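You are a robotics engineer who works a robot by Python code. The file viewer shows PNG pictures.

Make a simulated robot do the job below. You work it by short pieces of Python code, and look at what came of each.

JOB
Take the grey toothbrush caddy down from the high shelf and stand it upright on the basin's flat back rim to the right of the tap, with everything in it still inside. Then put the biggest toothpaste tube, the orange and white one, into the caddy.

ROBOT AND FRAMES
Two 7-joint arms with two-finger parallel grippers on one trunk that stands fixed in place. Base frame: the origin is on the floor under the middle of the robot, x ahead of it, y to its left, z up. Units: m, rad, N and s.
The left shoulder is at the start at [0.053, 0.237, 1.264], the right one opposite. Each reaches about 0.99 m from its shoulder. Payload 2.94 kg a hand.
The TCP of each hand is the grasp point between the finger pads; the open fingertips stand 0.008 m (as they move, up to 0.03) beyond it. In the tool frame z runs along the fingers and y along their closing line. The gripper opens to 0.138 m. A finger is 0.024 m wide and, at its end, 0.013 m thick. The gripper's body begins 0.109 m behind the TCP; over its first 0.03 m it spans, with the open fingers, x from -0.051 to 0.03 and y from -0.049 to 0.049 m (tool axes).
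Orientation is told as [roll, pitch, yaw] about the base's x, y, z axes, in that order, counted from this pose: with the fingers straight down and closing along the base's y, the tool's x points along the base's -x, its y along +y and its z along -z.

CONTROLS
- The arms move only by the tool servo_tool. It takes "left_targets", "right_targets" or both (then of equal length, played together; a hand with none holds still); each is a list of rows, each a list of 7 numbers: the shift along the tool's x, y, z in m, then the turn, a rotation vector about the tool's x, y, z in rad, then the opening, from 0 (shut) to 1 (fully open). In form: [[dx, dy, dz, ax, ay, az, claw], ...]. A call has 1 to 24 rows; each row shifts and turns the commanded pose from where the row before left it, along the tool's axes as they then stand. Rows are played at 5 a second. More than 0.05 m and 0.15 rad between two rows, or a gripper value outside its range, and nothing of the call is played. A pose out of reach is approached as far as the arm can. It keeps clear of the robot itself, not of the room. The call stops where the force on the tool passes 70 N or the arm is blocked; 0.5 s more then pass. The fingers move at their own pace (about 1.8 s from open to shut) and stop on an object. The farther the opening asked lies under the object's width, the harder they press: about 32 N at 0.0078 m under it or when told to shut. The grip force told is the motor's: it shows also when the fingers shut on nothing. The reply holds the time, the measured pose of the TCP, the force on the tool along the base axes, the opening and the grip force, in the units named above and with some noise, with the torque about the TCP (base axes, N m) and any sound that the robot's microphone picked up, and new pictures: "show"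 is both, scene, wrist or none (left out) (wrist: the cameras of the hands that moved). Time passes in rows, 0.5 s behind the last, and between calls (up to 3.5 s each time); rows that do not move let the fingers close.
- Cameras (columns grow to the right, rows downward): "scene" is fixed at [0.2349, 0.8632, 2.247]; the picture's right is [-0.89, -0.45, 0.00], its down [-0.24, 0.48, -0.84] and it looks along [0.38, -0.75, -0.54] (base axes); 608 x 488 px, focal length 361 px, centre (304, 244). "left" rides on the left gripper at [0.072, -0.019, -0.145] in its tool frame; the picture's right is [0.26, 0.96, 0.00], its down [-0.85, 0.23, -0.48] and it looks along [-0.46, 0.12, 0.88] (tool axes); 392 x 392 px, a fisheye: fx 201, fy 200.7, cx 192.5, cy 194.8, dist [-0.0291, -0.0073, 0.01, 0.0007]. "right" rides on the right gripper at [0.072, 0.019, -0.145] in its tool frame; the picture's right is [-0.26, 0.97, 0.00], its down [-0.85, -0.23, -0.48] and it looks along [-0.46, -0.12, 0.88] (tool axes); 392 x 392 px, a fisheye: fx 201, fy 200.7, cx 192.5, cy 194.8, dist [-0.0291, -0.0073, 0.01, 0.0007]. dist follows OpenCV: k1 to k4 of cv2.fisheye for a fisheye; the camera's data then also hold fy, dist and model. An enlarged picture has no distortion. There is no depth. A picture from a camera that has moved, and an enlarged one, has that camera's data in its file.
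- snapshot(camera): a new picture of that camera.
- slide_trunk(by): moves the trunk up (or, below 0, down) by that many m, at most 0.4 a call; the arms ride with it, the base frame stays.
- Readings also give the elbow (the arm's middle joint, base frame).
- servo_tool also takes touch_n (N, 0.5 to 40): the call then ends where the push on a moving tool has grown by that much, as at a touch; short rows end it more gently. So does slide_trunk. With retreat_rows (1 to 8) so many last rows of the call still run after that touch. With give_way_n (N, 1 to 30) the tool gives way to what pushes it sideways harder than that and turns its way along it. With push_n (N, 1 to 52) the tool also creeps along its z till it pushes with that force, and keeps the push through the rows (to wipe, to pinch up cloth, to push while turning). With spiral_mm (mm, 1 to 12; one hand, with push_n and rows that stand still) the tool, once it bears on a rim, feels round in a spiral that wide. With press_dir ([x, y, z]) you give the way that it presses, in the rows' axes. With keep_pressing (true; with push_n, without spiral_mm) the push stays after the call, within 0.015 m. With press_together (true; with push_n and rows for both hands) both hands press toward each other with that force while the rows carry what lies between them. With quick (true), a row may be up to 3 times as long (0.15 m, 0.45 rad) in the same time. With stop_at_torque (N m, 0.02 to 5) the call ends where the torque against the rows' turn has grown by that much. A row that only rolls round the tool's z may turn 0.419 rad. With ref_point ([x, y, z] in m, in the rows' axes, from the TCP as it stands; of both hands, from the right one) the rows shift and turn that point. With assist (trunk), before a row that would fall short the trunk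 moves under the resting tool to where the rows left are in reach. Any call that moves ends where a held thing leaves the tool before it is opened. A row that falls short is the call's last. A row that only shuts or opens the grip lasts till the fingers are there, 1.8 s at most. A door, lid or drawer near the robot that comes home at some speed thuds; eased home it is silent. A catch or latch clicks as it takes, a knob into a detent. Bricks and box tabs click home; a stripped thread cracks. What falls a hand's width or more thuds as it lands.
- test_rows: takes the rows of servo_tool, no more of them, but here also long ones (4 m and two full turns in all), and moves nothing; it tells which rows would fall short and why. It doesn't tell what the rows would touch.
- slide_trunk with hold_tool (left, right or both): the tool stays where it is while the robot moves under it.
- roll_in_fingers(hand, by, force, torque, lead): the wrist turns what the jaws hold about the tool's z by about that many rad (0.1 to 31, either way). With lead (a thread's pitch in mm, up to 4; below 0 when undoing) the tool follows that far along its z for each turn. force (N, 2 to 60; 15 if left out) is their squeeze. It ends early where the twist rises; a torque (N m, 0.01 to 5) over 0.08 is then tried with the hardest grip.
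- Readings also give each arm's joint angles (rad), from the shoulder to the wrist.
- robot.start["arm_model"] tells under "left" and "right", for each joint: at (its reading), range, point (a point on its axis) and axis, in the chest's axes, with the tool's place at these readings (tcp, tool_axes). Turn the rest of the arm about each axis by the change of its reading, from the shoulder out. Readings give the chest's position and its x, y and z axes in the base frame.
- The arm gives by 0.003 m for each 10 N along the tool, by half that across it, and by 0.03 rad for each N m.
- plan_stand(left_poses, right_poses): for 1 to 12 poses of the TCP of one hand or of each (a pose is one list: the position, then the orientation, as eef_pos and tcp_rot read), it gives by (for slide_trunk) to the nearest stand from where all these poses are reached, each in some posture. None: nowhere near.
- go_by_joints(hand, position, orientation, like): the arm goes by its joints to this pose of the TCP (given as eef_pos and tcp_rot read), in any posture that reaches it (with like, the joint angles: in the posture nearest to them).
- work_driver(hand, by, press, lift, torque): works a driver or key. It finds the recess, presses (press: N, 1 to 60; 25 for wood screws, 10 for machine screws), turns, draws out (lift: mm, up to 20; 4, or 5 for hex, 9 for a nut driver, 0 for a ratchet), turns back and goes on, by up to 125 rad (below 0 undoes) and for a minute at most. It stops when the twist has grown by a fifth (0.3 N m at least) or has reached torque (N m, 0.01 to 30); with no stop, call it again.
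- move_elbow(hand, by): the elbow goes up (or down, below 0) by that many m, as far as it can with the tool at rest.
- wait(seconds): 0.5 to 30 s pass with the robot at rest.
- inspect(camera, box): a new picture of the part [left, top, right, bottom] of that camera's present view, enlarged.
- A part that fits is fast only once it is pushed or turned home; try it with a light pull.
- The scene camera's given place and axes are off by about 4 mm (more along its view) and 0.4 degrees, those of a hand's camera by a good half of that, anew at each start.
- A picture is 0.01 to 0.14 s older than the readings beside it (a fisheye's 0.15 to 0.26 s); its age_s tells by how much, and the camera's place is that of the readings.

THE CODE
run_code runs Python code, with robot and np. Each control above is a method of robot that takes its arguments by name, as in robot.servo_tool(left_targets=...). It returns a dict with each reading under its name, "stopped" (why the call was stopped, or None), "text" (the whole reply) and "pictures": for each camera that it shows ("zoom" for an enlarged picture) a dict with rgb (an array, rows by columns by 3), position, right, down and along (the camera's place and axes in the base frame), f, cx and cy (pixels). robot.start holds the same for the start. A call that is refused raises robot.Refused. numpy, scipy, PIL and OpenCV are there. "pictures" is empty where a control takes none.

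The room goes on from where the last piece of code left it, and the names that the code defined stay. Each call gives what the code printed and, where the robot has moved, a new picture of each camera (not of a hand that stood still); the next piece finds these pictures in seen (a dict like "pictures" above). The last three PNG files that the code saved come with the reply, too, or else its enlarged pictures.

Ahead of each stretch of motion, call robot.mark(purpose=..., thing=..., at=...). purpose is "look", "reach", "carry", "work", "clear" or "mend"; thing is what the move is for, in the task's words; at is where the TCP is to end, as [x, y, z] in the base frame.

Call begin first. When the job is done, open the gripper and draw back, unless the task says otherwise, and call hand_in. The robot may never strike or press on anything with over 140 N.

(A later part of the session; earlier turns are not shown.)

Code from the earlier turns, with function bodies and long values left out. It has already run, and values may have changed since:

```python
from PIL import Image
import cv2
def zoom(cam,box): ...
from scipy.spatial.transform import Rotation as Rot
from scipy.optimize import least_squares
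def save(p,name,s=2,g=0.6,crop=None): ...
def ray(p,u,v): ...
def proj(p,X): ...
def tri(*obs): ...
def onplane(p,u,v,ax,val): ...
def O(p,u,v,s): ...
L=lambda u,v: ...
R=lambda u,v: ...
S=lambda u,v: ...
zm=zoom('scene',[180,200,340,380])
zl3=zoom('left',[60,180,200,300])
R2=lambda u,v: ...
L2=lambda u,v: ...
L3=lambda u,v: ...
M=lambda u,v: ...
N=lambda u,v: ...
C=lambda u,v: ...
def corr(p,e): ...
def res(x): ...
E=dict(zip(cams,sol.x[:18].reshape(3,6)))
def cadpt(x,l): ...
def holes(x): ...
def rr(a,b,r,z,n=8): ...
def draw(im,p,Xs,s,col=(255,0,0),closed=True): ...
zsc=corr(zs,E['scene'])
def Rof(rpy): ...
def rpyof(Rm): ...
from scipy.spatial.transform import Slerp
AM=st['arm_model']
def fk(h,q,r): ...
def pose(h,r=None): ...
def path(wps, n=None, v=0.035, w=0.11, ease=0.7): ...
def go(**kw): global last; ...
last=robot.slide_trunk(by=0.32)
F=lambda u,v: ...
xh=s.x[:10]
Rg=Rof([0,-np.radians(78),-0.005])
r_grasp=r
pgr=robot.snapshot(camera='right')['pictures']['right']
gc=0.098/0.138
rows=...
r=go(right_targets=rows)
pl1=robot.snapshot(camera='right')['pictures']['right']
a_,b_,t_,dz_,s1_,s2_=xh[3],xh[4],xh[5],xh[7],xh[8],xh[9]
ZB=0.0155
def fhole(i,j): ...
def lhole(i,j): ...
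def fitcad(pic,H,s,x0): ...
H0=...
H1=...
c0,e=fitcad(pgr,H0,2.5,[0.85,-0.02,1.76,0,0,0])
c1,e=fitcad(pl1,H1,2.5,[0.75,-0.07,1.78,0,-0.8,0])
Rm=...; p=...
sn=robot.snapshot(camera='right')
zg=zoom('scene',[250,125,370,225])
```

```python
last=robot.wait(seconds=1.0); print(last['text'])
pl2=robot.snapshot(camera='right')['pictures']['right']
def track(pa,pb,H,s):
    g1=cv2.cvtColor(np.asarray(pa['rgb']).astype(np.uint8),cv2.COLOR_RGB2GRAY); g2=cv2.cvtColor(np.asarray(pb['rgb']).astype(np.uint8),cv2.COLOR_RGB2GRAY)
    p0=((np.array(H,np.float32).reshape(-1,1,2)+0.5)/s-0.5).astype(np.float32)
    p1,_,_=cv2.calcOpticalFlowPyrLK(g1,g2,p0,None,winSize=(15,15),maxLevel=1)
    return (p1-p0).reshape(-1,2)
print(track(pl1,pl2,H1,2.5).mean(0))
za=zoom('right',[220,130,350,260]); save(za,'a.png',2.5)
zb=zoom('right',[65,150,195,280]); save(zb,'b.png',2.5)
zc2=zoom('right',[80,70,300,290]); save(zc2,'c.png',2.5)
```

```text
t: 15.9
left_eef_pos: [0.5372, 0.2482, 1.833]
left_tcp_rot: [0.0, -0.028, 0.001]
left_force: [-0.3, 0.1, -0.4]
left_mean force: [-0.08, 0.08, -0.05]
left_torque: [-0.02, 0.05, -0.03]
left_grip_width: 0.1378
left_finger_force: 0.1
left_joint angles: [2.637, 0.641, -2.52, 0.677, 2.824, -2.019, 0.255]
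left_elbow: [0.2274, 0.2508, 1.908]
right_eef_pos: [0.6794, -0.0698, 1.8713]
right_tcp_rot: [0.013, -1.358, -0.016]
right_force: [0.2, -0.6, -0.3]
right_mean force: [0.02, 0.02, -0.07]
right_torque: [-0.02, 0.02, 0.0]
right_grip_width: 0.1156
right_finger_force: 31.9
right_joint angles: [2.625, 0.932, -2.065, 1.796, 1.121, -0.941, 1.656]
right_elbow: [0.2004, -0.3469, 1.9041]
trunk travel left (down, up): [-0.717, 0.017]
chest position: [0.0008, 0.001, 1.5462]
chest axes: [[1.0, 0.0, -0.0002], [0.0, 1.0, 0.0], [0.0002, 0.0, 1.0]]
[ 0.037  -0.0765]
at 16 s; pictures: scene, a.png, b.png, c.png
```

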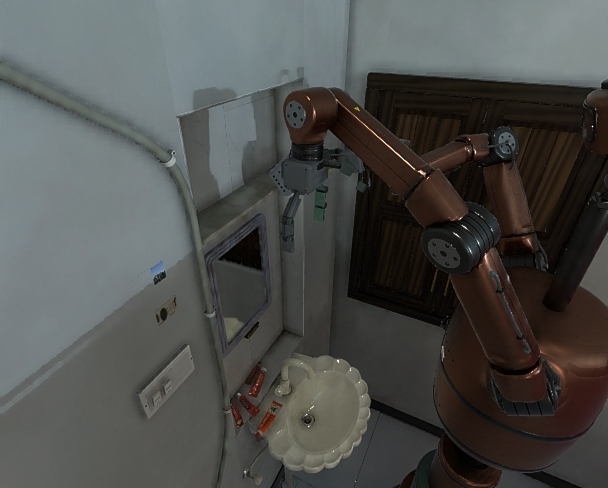

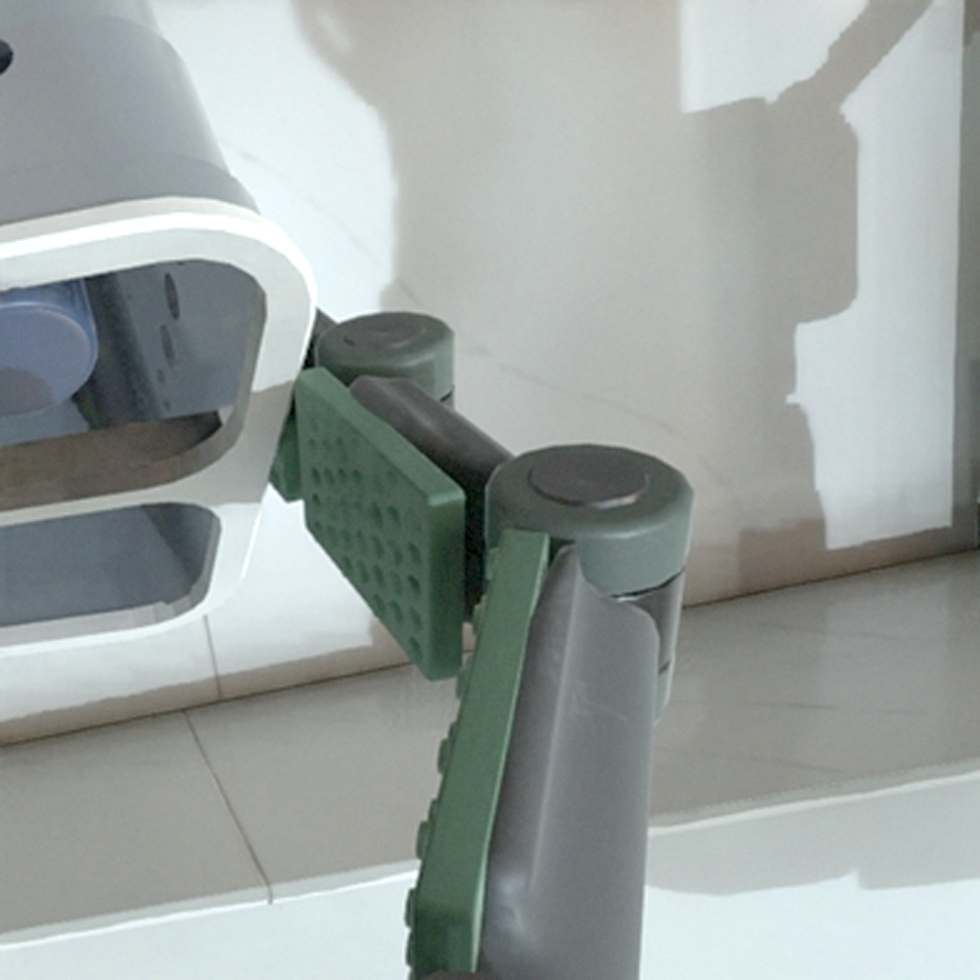

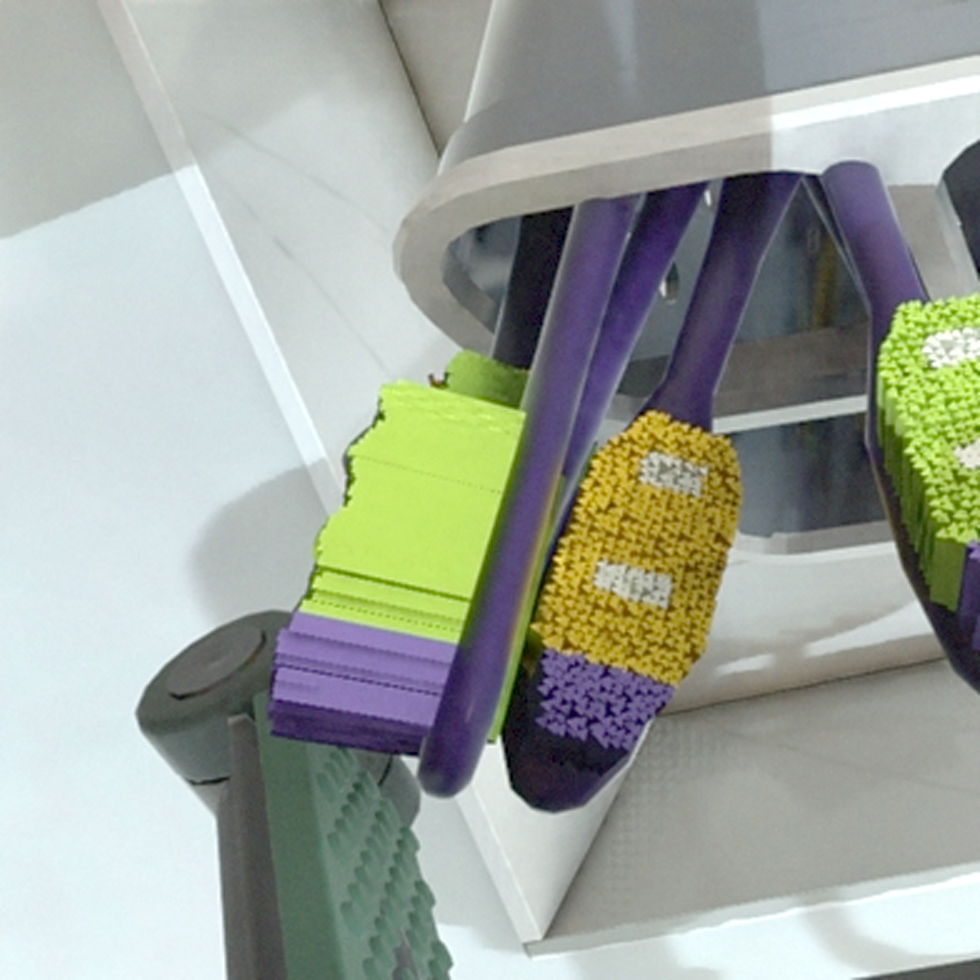

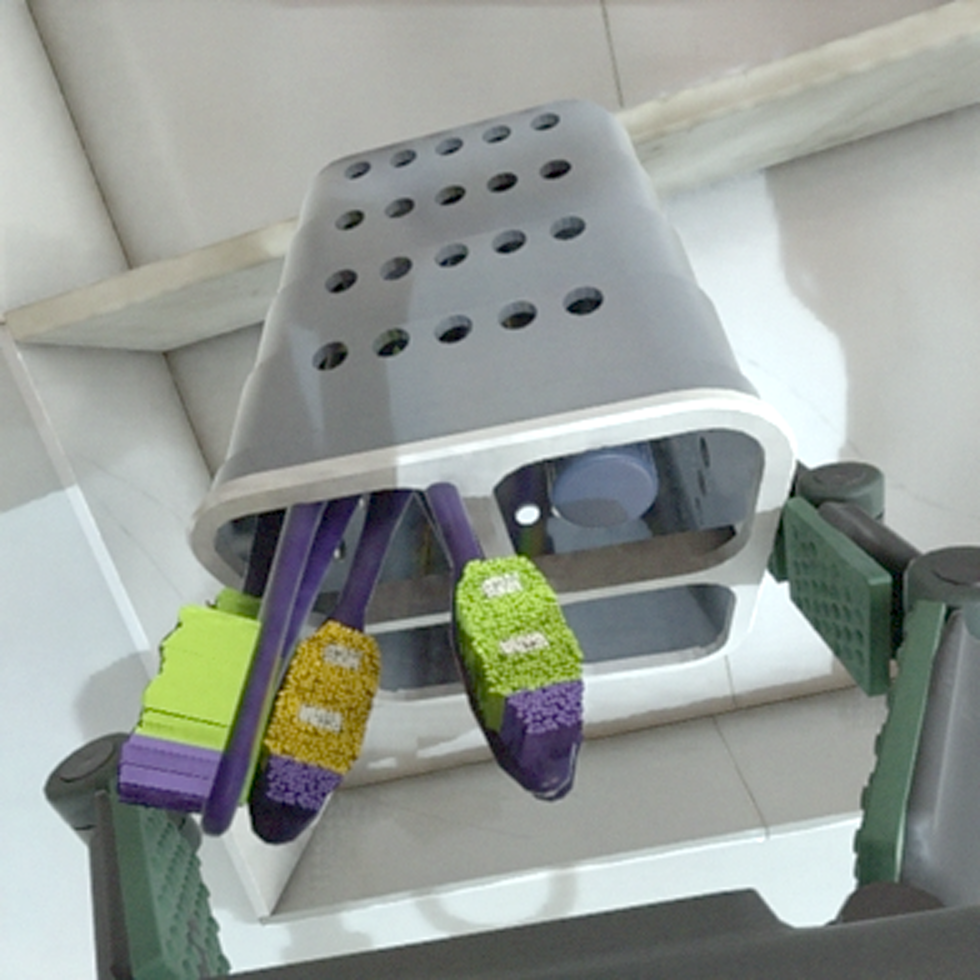

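```python
def drawcad(im,pic,c,s):
    Rc=Rot.from_rotvec(c[3:]); T=lambda l:c[:3]+Rc.apply(l)
    draw(im,pic,T(rr(0.046,0.049,0.016,0.002)),s); draw(im,pic,T(rr(0.055,0.058,0.02,0.132)),s,(0,255,0))
    for i in range(4):
        for j in range(5):
            for h in (fhole(i,j),lhole(i,j)):
                uv=(proj(pic,T(h))[0]+0.5)*s-0.5; cv2.circle(im,tuple(int(x) for x in uv),2,(255,0,0),-1)
zg=zoom('scene',[220,125,340,245]); im=save(zg,'a.png',2); zgc=corr(zg,E['scene']); drawcad(im,zgc,c1,2)
draw(im,zgc,[[0.796,-0.26,1.76],[0.796,0.3,1.76]],2,(0,0,255)); Image.fromarray(im).save('a.png')
zq=zoom('left',[0,205,80,285]); im=save(zq,'b.png',2.5,0.9); drawcad(im,zq,c1,2.5); Image.fromarray(im).save('b.png')
zq2=zoom('left',[100,55,210,165]); save(zq2,'c.png',2.5)
print(onplane(zc2,*O(zc2,8,322,2.5)[1:],1,-0.263))
```

```text
[ 0.8058 -0.263   1.7512]
at 16 s; pictures: a.png, b.png, c.png
```

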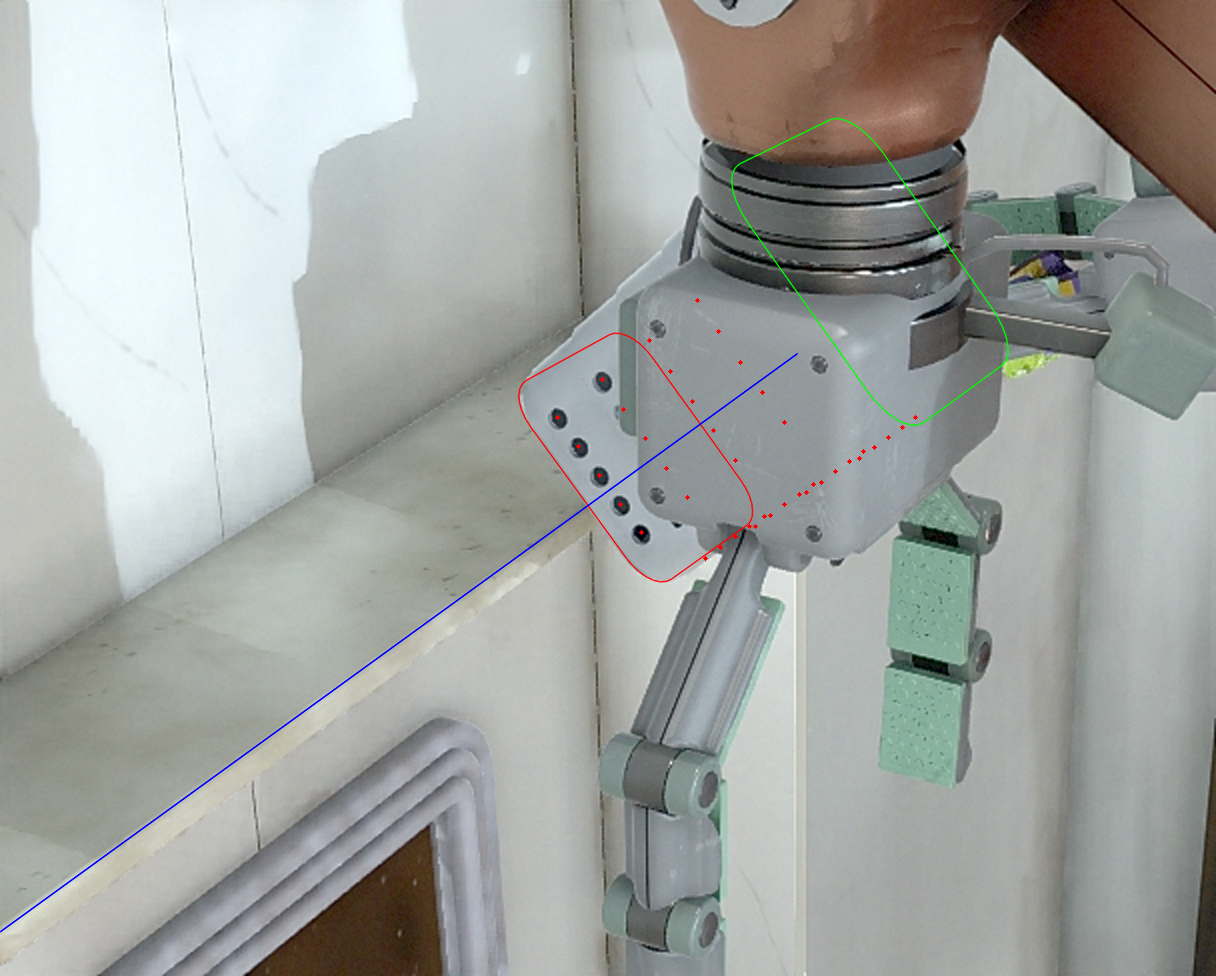

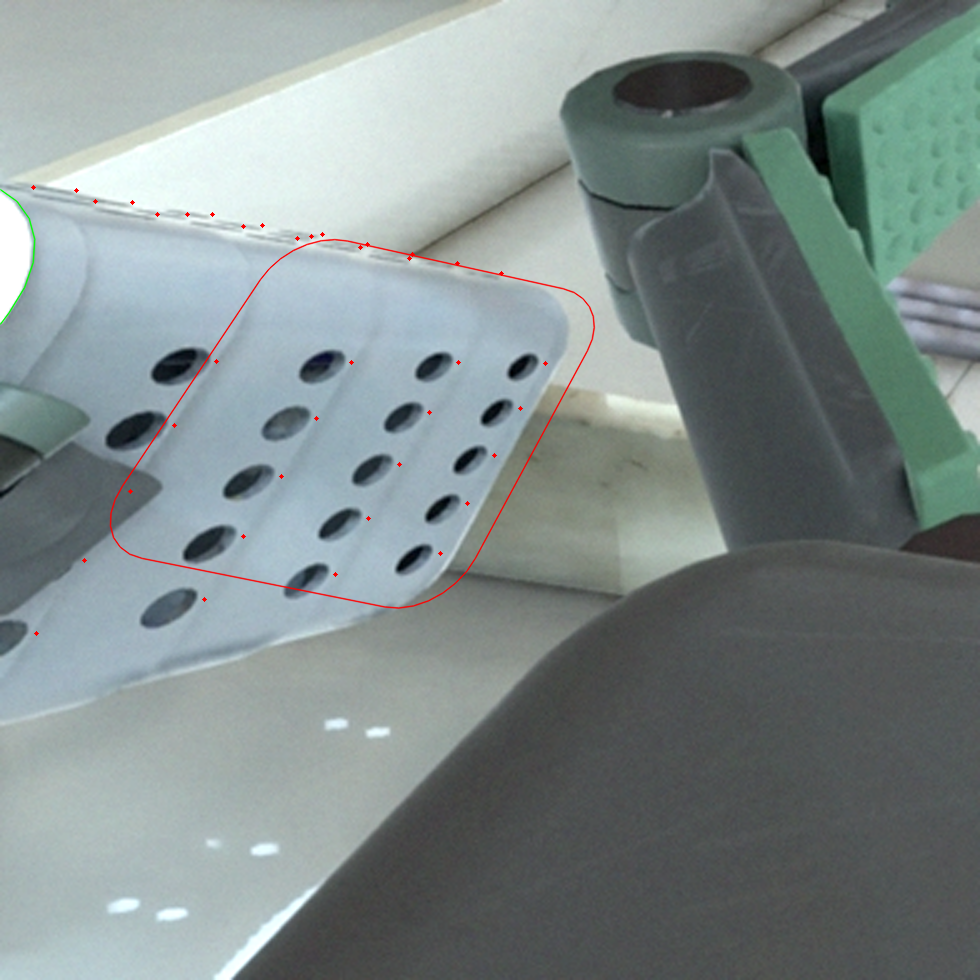

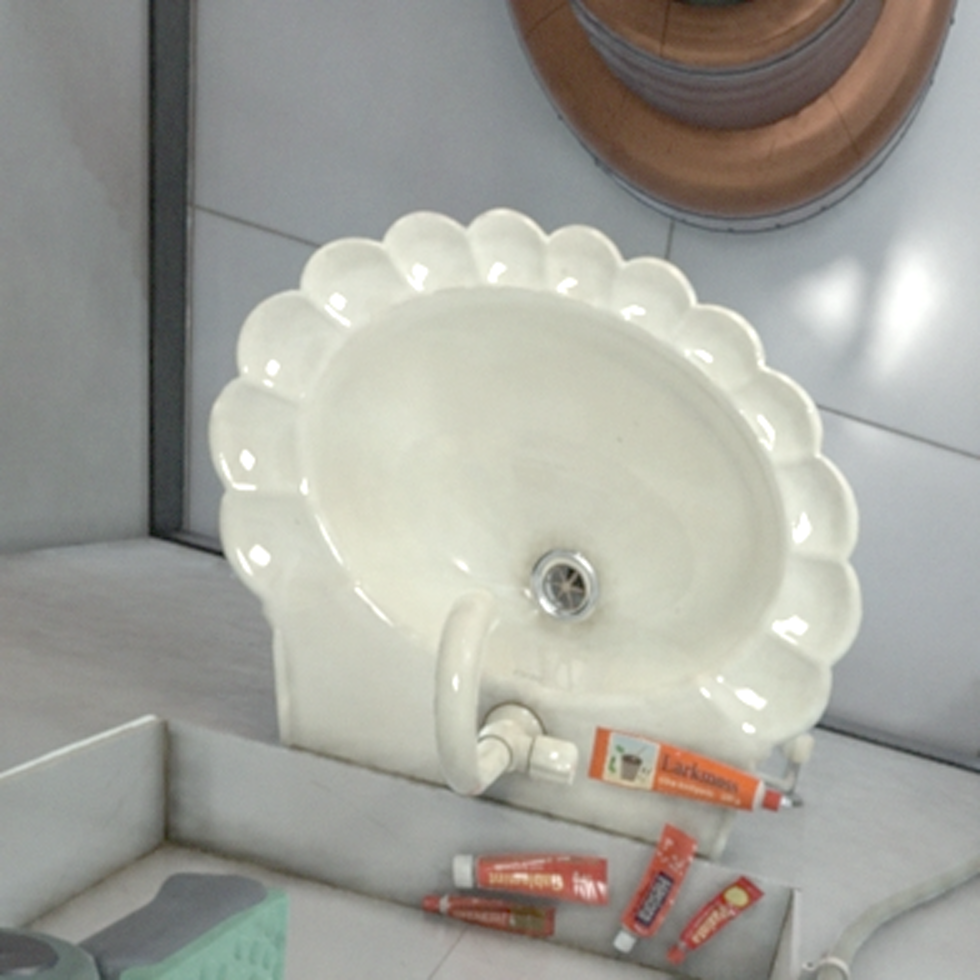

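```python
p,Rm=pose('right'); Rc=Rot.from_rotvec(c1[3:]).as_matrix()
Rup=Rc.T@Rm; off=Rc.T@(p-c1[:3]); print(rpyof(Rup),off)
Rq=Slerp([0,1],Rot.from_matrix([Rm,Rup]))(0.3).as_matrix()
rows=path([(p,Rm,gc),([0.65,-0.076,1.825],Rq,gc),([0.65,-0.095,1.60],Rup,gc)],n=15,ease=0.85)
t=robot.test_rows(right_targets=rows)['text']; print(t)
if 'every row is in reach' in t:
    robot.mark(purpose='mend',thing='grey toothbrush caddy',at=[0.65,-0.095,1.60])
    r=go(right_targets=rows)
    pl3=robot.snapshot(camera='right')['pictures']['right']; save(pl3,'b.png',2.5)
    print(track(pl1,pl3,H1,2.5).mean(0))
```

```text
[-0.076  -0.5268  0.065 ] [ 0.0009 -0.0018  0.1183]
every row is in reach
t: 19.4
left_eef_pos: [0.5373, 0.2483, 1.8331]
left_tcp_rot: [0.0, -0.028, 0.001]
left_force: [0.0, -0.2, -0.5]
left_torque: [-0.03, -0.02, -0.01]
left_grip_width: 0.1378
left_finger_force: 0.1
left_joint angles: [2.639, 0.642, -2.52, 0.681, 2.824, -2.018, 0.255]
left_elbow: [0.2274, 0.2508, 1.908]
right_eef_pos: [0.6504, -0.0951, 1.6004]
right_tcp_rot: [-0.08, -0.529, 0.062]
right_force: [-0.2, 0.2, -0.3]
right_torque: [0.0, -0.03, 0.01]
right_grip_width: 0.1156
right_finger_force: 31.3
right_joint angles: [2.372, 0.876, -1.937, 1.751, 1.848, -1.127, 1.176]
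right_elbow: [0.2748, -0.3434, 1.8568]
right joints allow a turn about the tool's z of: [2.269, -4.189]
trunk travel left (down, up): [-0.717, 0.017]
chest position: [0.0008, 0.0011, 1.5467]
chest axes: [[1.0, 0.0, -0.0002], [0.0, 1.0, 0.0], [0.0002, 0.0, 1.0]]
[-0.9889 -1.7245]
at 19 s; pictures: scene, right, b.png
```

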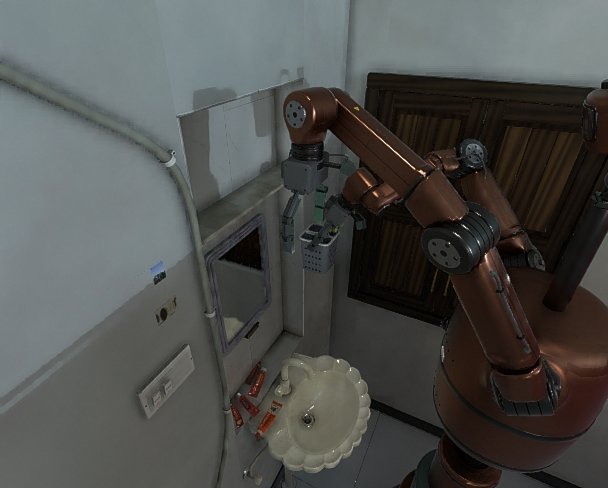

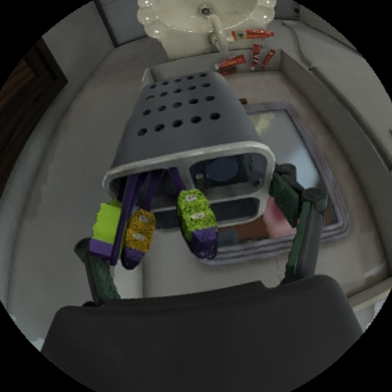

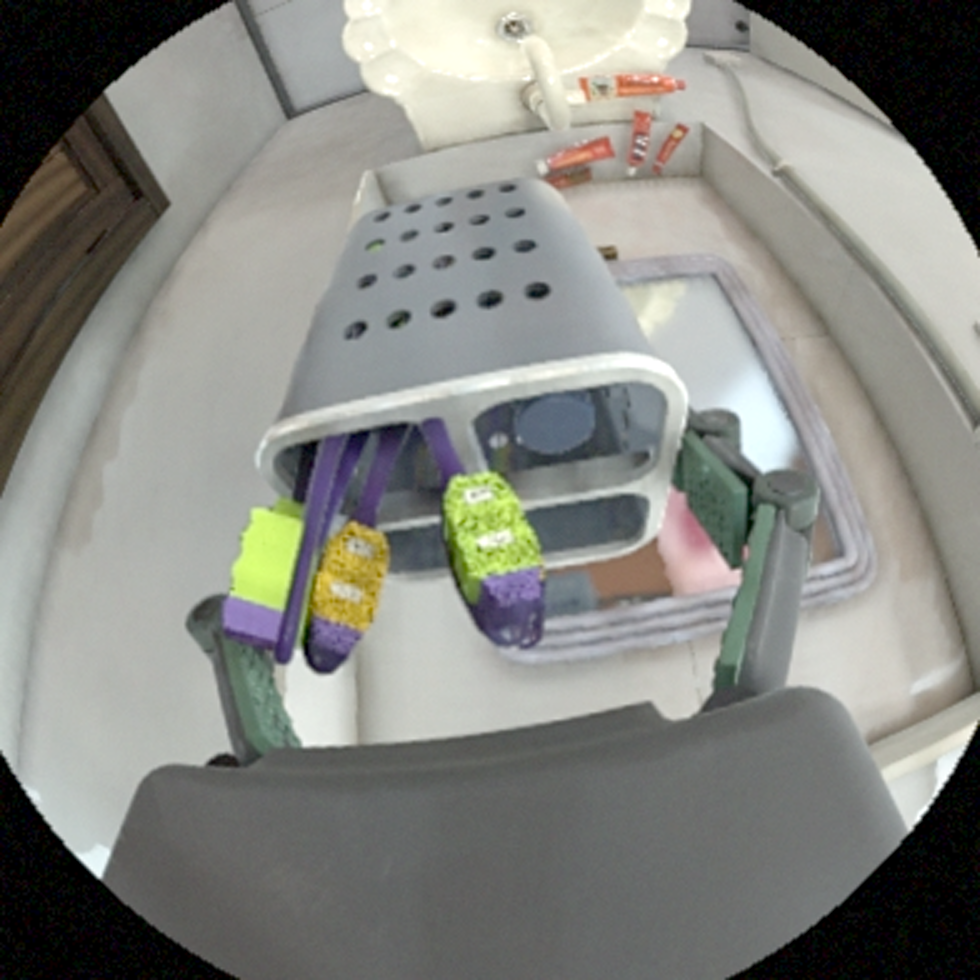

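```python
def Rpick(al,be,ax=np.array([0.035,-0.993,-0.115])):
    ax=ax/np.linalg.norm(ax); n=np.array([0,0,1.]); n=n-ax*(n@ax); n/=np.linalg.norm(n)
    w=np.cross(n,ax)  # ~ +x
    n2=np.cos(be)*n-np.sin(be)*w
    z=np.sin(al)*ax-np.cos(al)*n2; x=np.cos(al)*ax+np.sin(al)*n2
    return np.stack([x,np.cross(z,x),z],1)
Rp=Rpick(np.radians(48),np.radians(15)); print(Rp,rpyof(Rp))
Ri=Rof([0,-np.radians(42),-np.radians(15)])
fl=lambda a:[float(x) for x in a]
lp=[fl(np.r_[0.725,0.245,0.895,rpyof(Rp)]),fl(np.r_[0.755,-0.068,1.03,rpyof(Ri)]),fl(np.r_[0.755,-0.068,1.25,rpyof(Ri)])]
rp=[fl(np.r_[0.742,-0.097,0.978,rpyof(Rup)])]
print(robot.plan_stand(left_poses=lp)['text'],robot.plan_stand(right_poses=rp)['text'])
for q in lp: print(robot.plan_stand(left_poses=[q])['text'])
zmc=corr(zm,E['scene']); zl3c=corr(zl3,E['left'])
print('clip screw',tri((zmc,*M(364,588)[1:]),(zl3c,*L3(938,193)[1:])))
print('pipe',tri((zmc,*M(337,607)[1:]),(zl3c,*L3(968,200)[1:])))
zg=zoom('scene',[275,195,375,285]); save(zg,'a.png',2)
zq=zoom('left',[10,120,120,230]); save(zq,'b.png',2.5)
zq3=zoom('right',[140,0,280,90]); save(zq3,'c.png',2.5,1.2)
```

```text
[[-0.1659 -0.9664  0.1965]
 [-0.7535 -0.0043 -0.6574]
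 [ 0.6361 -0.2571 -0.7275]] [-0.3397  0.6895  1.3541]
by: None by: -0.3
by: -0.5
by: -0.3
by: -0.1
clip screw (array([0.6945, 0.2828, 1.4904]), array([0.1099, 0.1099]))
pipe (array([0.7028, 0.293 , 1.4802]), array([0.1123, 0.1123]))
at 19 s; pictures: scene, a.png, b.png, c.png
```

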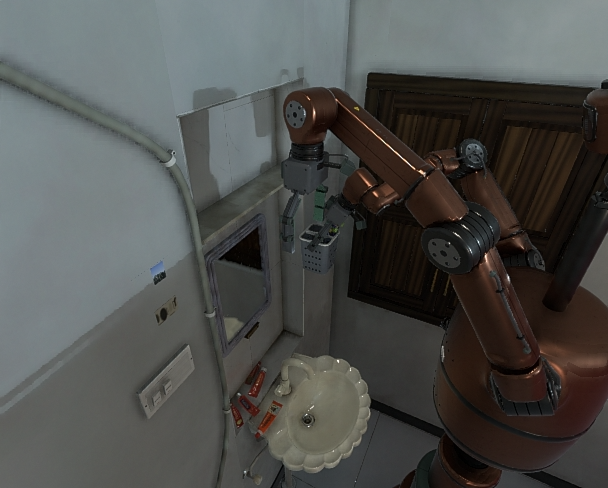

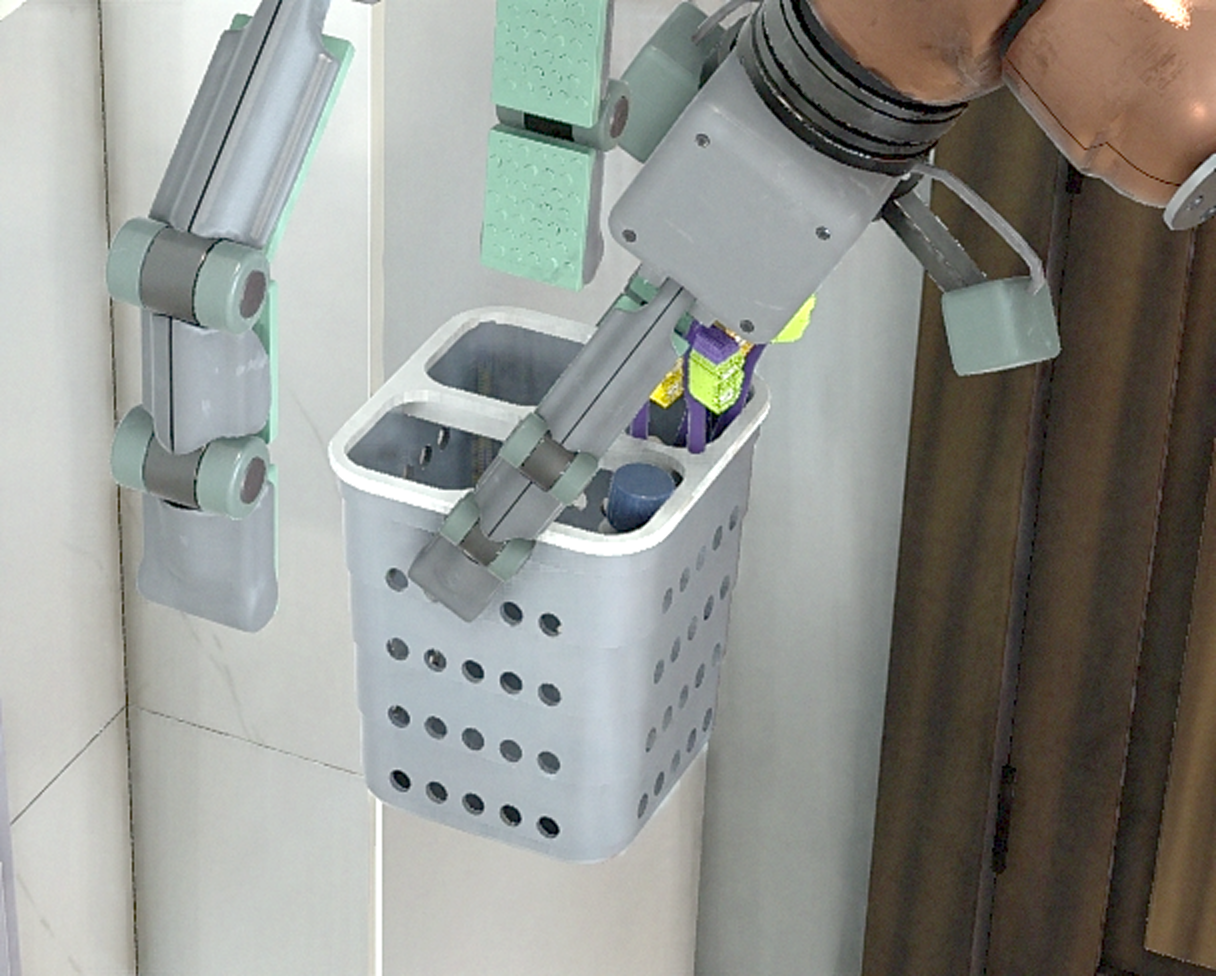

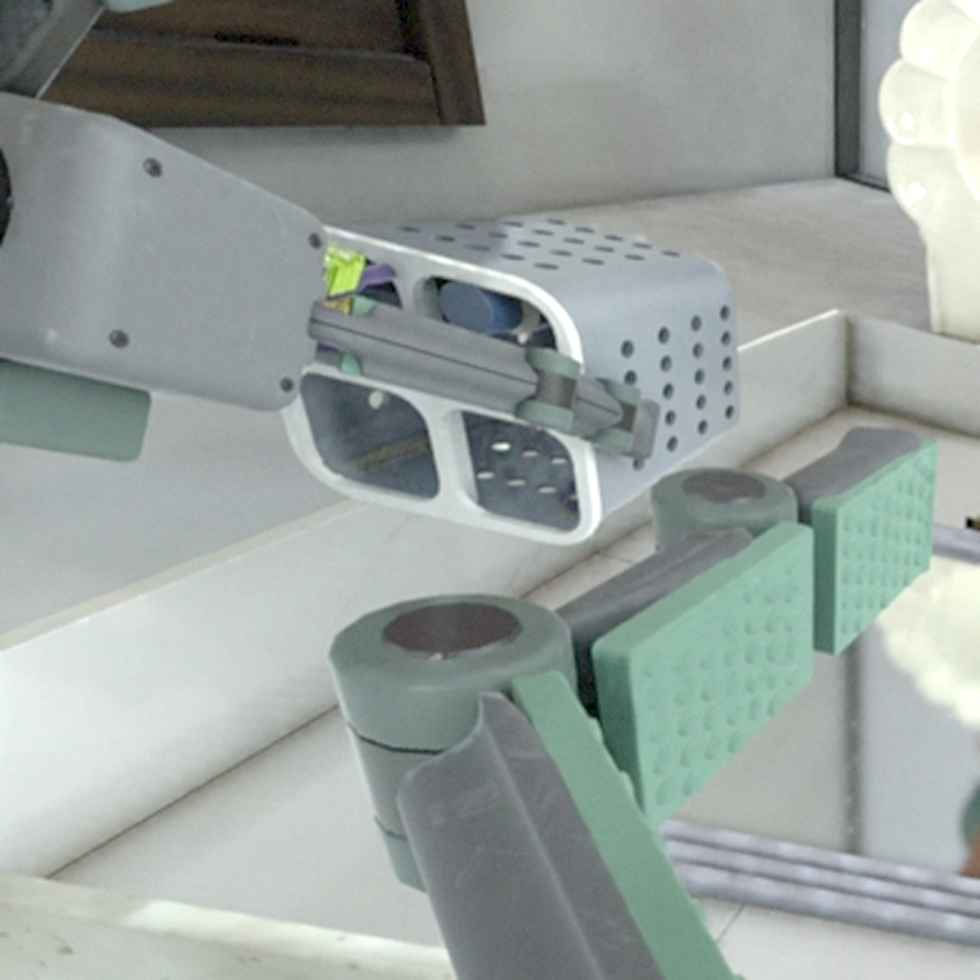

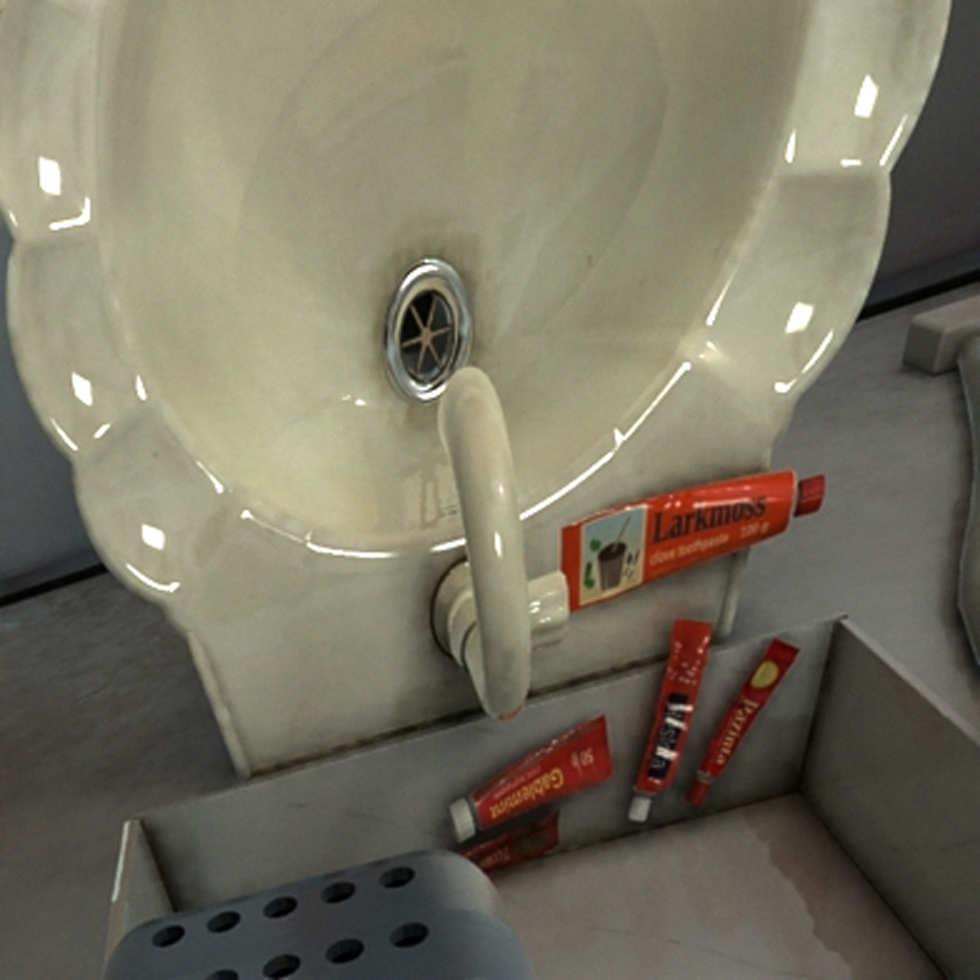

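```python
print('clip screw',tri((zsc,*S(131,546)[1:]),(zl3c,*L3(938,193)[1:])))
print('pipe',tri((zsc,*S(85,585)[1:]),(zl3c,*L3(968,200)[1:])))
for al,be in [(20,15),(30,15),(40,15),(48,15),(40,25),(48,25)]:
    q=fl(np.r_[0.725,0.245,0.895,rpyof(Rpick(np.radians(al),np.radians(be)))])
    Ri=Rof([0,-np.radians(90-al),-np.radians(15)])
    a=fl(np.r_[0.755,-0.068,1.03,rpyof(Ri)]); b=fl(np.r_[0.755,-0.068,1.17,rpyof(Ri)]); c=fl(np.r_[0.74,0.0,1.25,rpyof(Ri)])
    print(al,be,[robot.plan_stand(left_poses=x)['text'] for x in ([q],[q,a],[q,a,b],[q,a,b,c])])
print(robot.plan_stand(left_poses=[lp[0]],right_poses=rp)['text'])
```

```text
clip screw (array([0.7854, 0.3117, 1.1053]), array([0.0013, 0.0013]))
pipe (array([0.7873, 0.3303, 1.1063]), array([0.0009, 0.0009]))
20 15 ['by: -0.4', 'by: -0.4', 'by: -0.4', 'by: -0.4']
30 15 ['by: -0.5', 'by: -0.4', 'by: -0.7', 'by: -0.3']
40 15 ['by: -0.5', 'by: -0.7', 'by: -0.7', 'by: -0.7']
48 15 ['by: -0.5', 'by: -0.7', 'by: -0.7', 'by: None']
40 25 ['by: -0.4', 'by: -0.4', 'by: -0.7', 'by: -0.2']
48 25 ['by: -0.5', 'by: -0.7', 'by: -0.7', 'by: None']
by: -0.5
at 19 s; pictures: scene
```

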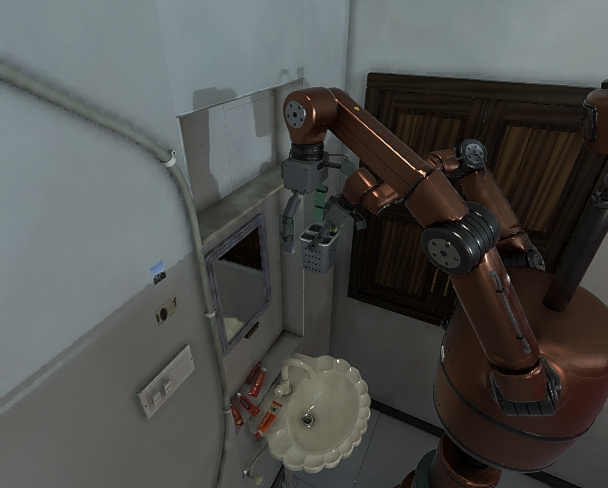

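```python
robot.mark(purpose='carry',thing='grey toothbrush caddy',at=[0.74,-0.097,0.978])
last=robot.slide_trunk(by=-0.4); print(last['text'])
```

```text
t: 25.1
left_eef_pos: [0.5362, 0.2487, 1.4353]
left_tcp_rot: [0.0, -0.03, 0.001]
left_force: [0.6, 0.7, 1.0]
left_torque: [-0.01, -0.01, 0.0]
left_grip_width: 0.1378
left_finger_force: 0.0
left_joint angles: [2.8, 0.895, -2.149, 0.995, 2.552, -2.014, 0.525]
left_elbow: [0.2339, 0.3265, 1.5129]
right_eef_pos: [0.6504, -0.0941, 1.2012]
right_tcp_rot: [-0.074, -0.525, 0.061]
right_force: [0.2, -0.3, 0.6]
right_torque: [0.0, -0.03, -0.01]
right_grip_width: 0.1156
right_finger_force: 31.7
right_joint angles: [1.972, 0.972, -1.199, 1.895, 1.527, -1.649, 1.309]
right_elbow: [0.3813, -0.4003, 1.3304]
trunk travel left (down, up): [-0.317, 0.417]
chest position: [0.0395, 0.0016, 1.1471]
chest axes: [[0.9941, 0.0, -0.1084], [0.0, 1.0, 0.0], [0.1084, 0.0, 0.9941]]
at 25 s; pictures: scene, right, left
```

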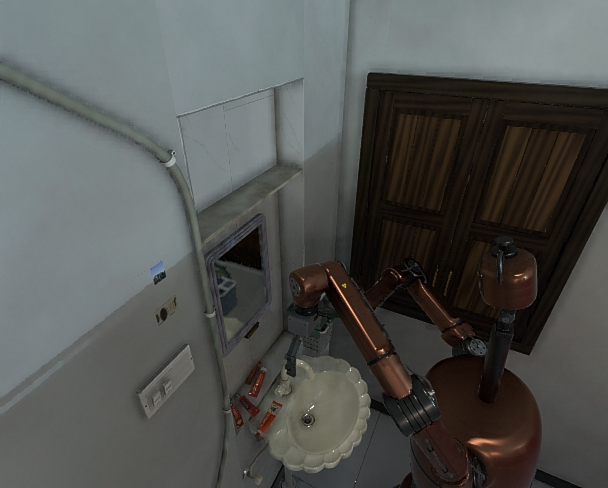

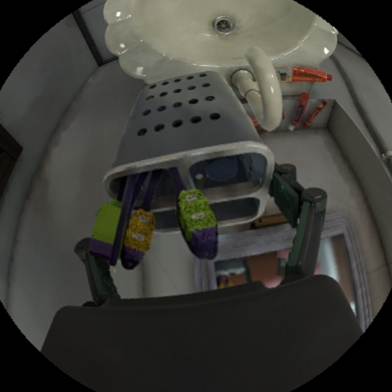

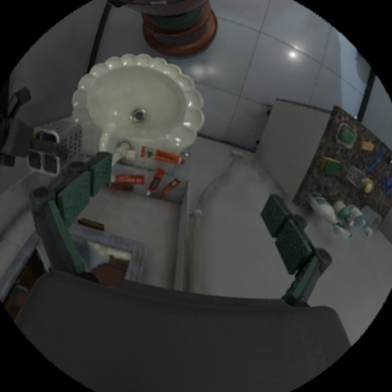

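```python
def chest(by):
    th=0.1086-0.63*by
    return {'chest position':[0.0395-0.23*by,0,1.1471+by],'chest axes':Rot.from_euler('y',th).as_matrix().T}
def ik(h,p,Rm,q0,ch):
    rg=np.array(AM[h]['range']); q0=np.clip(q0,rg[:,0]+0.021,rg[:,1]-0.021)
    def f(q):
        a,b,_=fk(h,q,ch); return np.r_[(a-p)*100,Rot.from_matrix(b.T@Rm).as_rotvec()*30,(q-q0)*0.1]
    s=least_squares(f,q0,bounds=(rg[:,0]+0.02,rg[:,1]-0.02)); return s.x,np.linalg.norm(s.fun[:6]),fk(h,s.x,ch)[2][[3,5]]
for by in (0,-0.1):
    for al,be in [(40,15),(48,15),(55,20)]:
        Rp=Rpick(np.radians(al),np.radians(be)); Ri=Rof([0,-np.radians(90-al),-np.radians(15)])
        q=np.array(last['left_joint angles']); p,Rm=pose('left'); print(by,al,be)
        for pt,Rt in [([0.725,0.245,0.895],Rp),([0.72,0.2,1.25],Ri),([0.755,-0.068,1.25],Ri),([0.755,-0.068,1.03],Ri)]:
            sl=Slerp([0,1],Rot.from_matrix([Rm,Rt]))
            for u in np.linspace(0.2,1,5): q,e,el=ik('left',p+(np.array(pt)-p)*u,sl(u).as_matrix(),q,chest(by))
            print('   ',q.round(2),round(e,3),el.ravel().round(3)); p,Rm=np.array(pt),Rt
p,Rm=pose('left')
print(robot.test_rows(left_targets=path([(p,Rm,1),([0.725,0.245,0.895],Rpick(np.radians(48),np.radians(15)),0.4)],n=20))['text'])
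zr4=zoom('right',[215,40,345,150]); save(zr4,'a.png',2.5,1.0)
zl4=zoom('left',[20,95,125,200]); save(zl4,'b.png',2.5,0.8)
zl5=zoom('left',[100,105,195,200]); save(zl5,'c.png',2.5,0.8)
```

```text
0 40 15
    [ 1.95  1.05 -2.19  1.4   2.84 -0.68  1.47] 0.0 [0.376 0.438 1.297 0.669 0.385 1.103]
    [ 2.82  1.1  -2.55  1.95  1.72 -0.45  0.96] 0.0 [0.215 0.408 1.486 0.53  0.251 1.415]
    [ 2.67  0.54 -2.27  1.58  1.83 -0.54  1.24] 0.0 [ 0.293  0.206  1.487  0.565 -0.017  1.415]
    [ 2.32  0.53 -2.29  1.76  0.86 -0.56  2.06] 0.0 [ 0.389  0.226  1.39   0.565 -0.017  1.195]
0 48 15
    [ 1.78  1.11 -1.97  1.33  2.84 -0.79  1.39] 0.0 [0.37  0.467 1.256 0.675 0.414 1.082]
    [ 2.61  1.19 -2.17  1.82  1.85 -0.8   0.76] 0.0 [0.25  0.436 1.448 0.554 0.244 1.441]
    [ 2.52  0.59 -2.01  1.42  1.93 -0.85  1.01] 0.0 [ 0.332  0.226  1.456  0.589 -0.024  1.441]
    [ 2.34  0.5  -2.24  1.69  1.28 -0.53  1.69] 0.0 [ 0.385  0.215  1.395  0.589 -0.023  1.221]
0 55 20
    [ 1.62  1.16 -1.76  1.31  2.84 -0.82  1.26] 0.0 [0.358 0.493 1.22  0.668 0.436 1.057]
    [ 2.41  1.19 -1.88  1.7   1.89 -1.07  0.68] 0.0 [0.285 0.441 1.418 0.578 0.238 1.461]
    [ 2.39  0.57 -1.78  1.25  1.92 -1.11  0.88] 0.0 [ 0.363  0.225  1.423  0.613 -0.03   1.461]
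    [ 2.22  0.55 -2.01  1.59  1.53 -0.74  1.33] 0.0 [ 0.406  0.236  1.364  0.613 -0.03   1.241]
-0.1 40 15
    [ 2.27  1.15 -2.31  1.51  2.84 -0.77  1.57] 0.0 [0.357 0.446 1.26  0.669 0.385 1.103]
    [ 2.95  1.18 -2.36  1.8   1.97 -0.75  0.71] 0.0 [0.218 0.424 1.384 0.53  0.251 1.415]
    [ 2.8   0.6  -2.16  1.42  2.05 -0.77  0.98] 0.0 [ 0.293  0.216  1.402  0.565 -0.017  1.415]
    [ 2.67  0.53 -2.41  1.82  1.18 -0.43  1.91] 0.001 [ 0.341  0.204  1.366  0.565 -0.017  1.195]
-0.1 48 15
    [ 2.1   1.23 -2.09  1.46  2.84 -0.85  1.51] 0.0 [0.354 0.479 1.221 0.675 0.414 1.082]
    [ 2.75  1.2  -2.05  1.66  2.   -1.04  0.63] 0.0 [0.259 0.431 1.36  0.554 0.244 1.441]
    [ 2.65  0.59 -1.92  1.23  2.05 -1.06  0.84] 0.0 [ 0.333  0.219  1.374  0.589 -0.024  1.441]
    [ 2.58  0.58 -2.21  1.72  1.62 -0.6   1.42] 0.0 [ 0.361  0.222  1.35   0.589 -0.023  1.221]
-0.1 55 20
    [ 1.92  1.31 -1.87  1.47  2.84 -0.85  1.39] 0.0 [0.344 0.508 1.184 0.668 0.436 1.057]
    [ 2.59  1.16 -1.81  1.52  2.   -1.28  0.58] 0.0 [0.294 0.423 1.342 0.578 0.238 1.461]
    [ 2.55  0.53 -1.73  1.02  2.03 -1.3   0.74] 0.0 [ 0.362  0.2    1.346  0.613 -0.03   1.461]
    [ 2.42  0.62 -1.95  1.59  1.74 -0.86  1.19] 0.0 [ 0.395  0.246  1.313  0.613 -0.03   1.241]
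every row is in reach
at 25 s; pictures: scene, a.png, b.png, c.png
```

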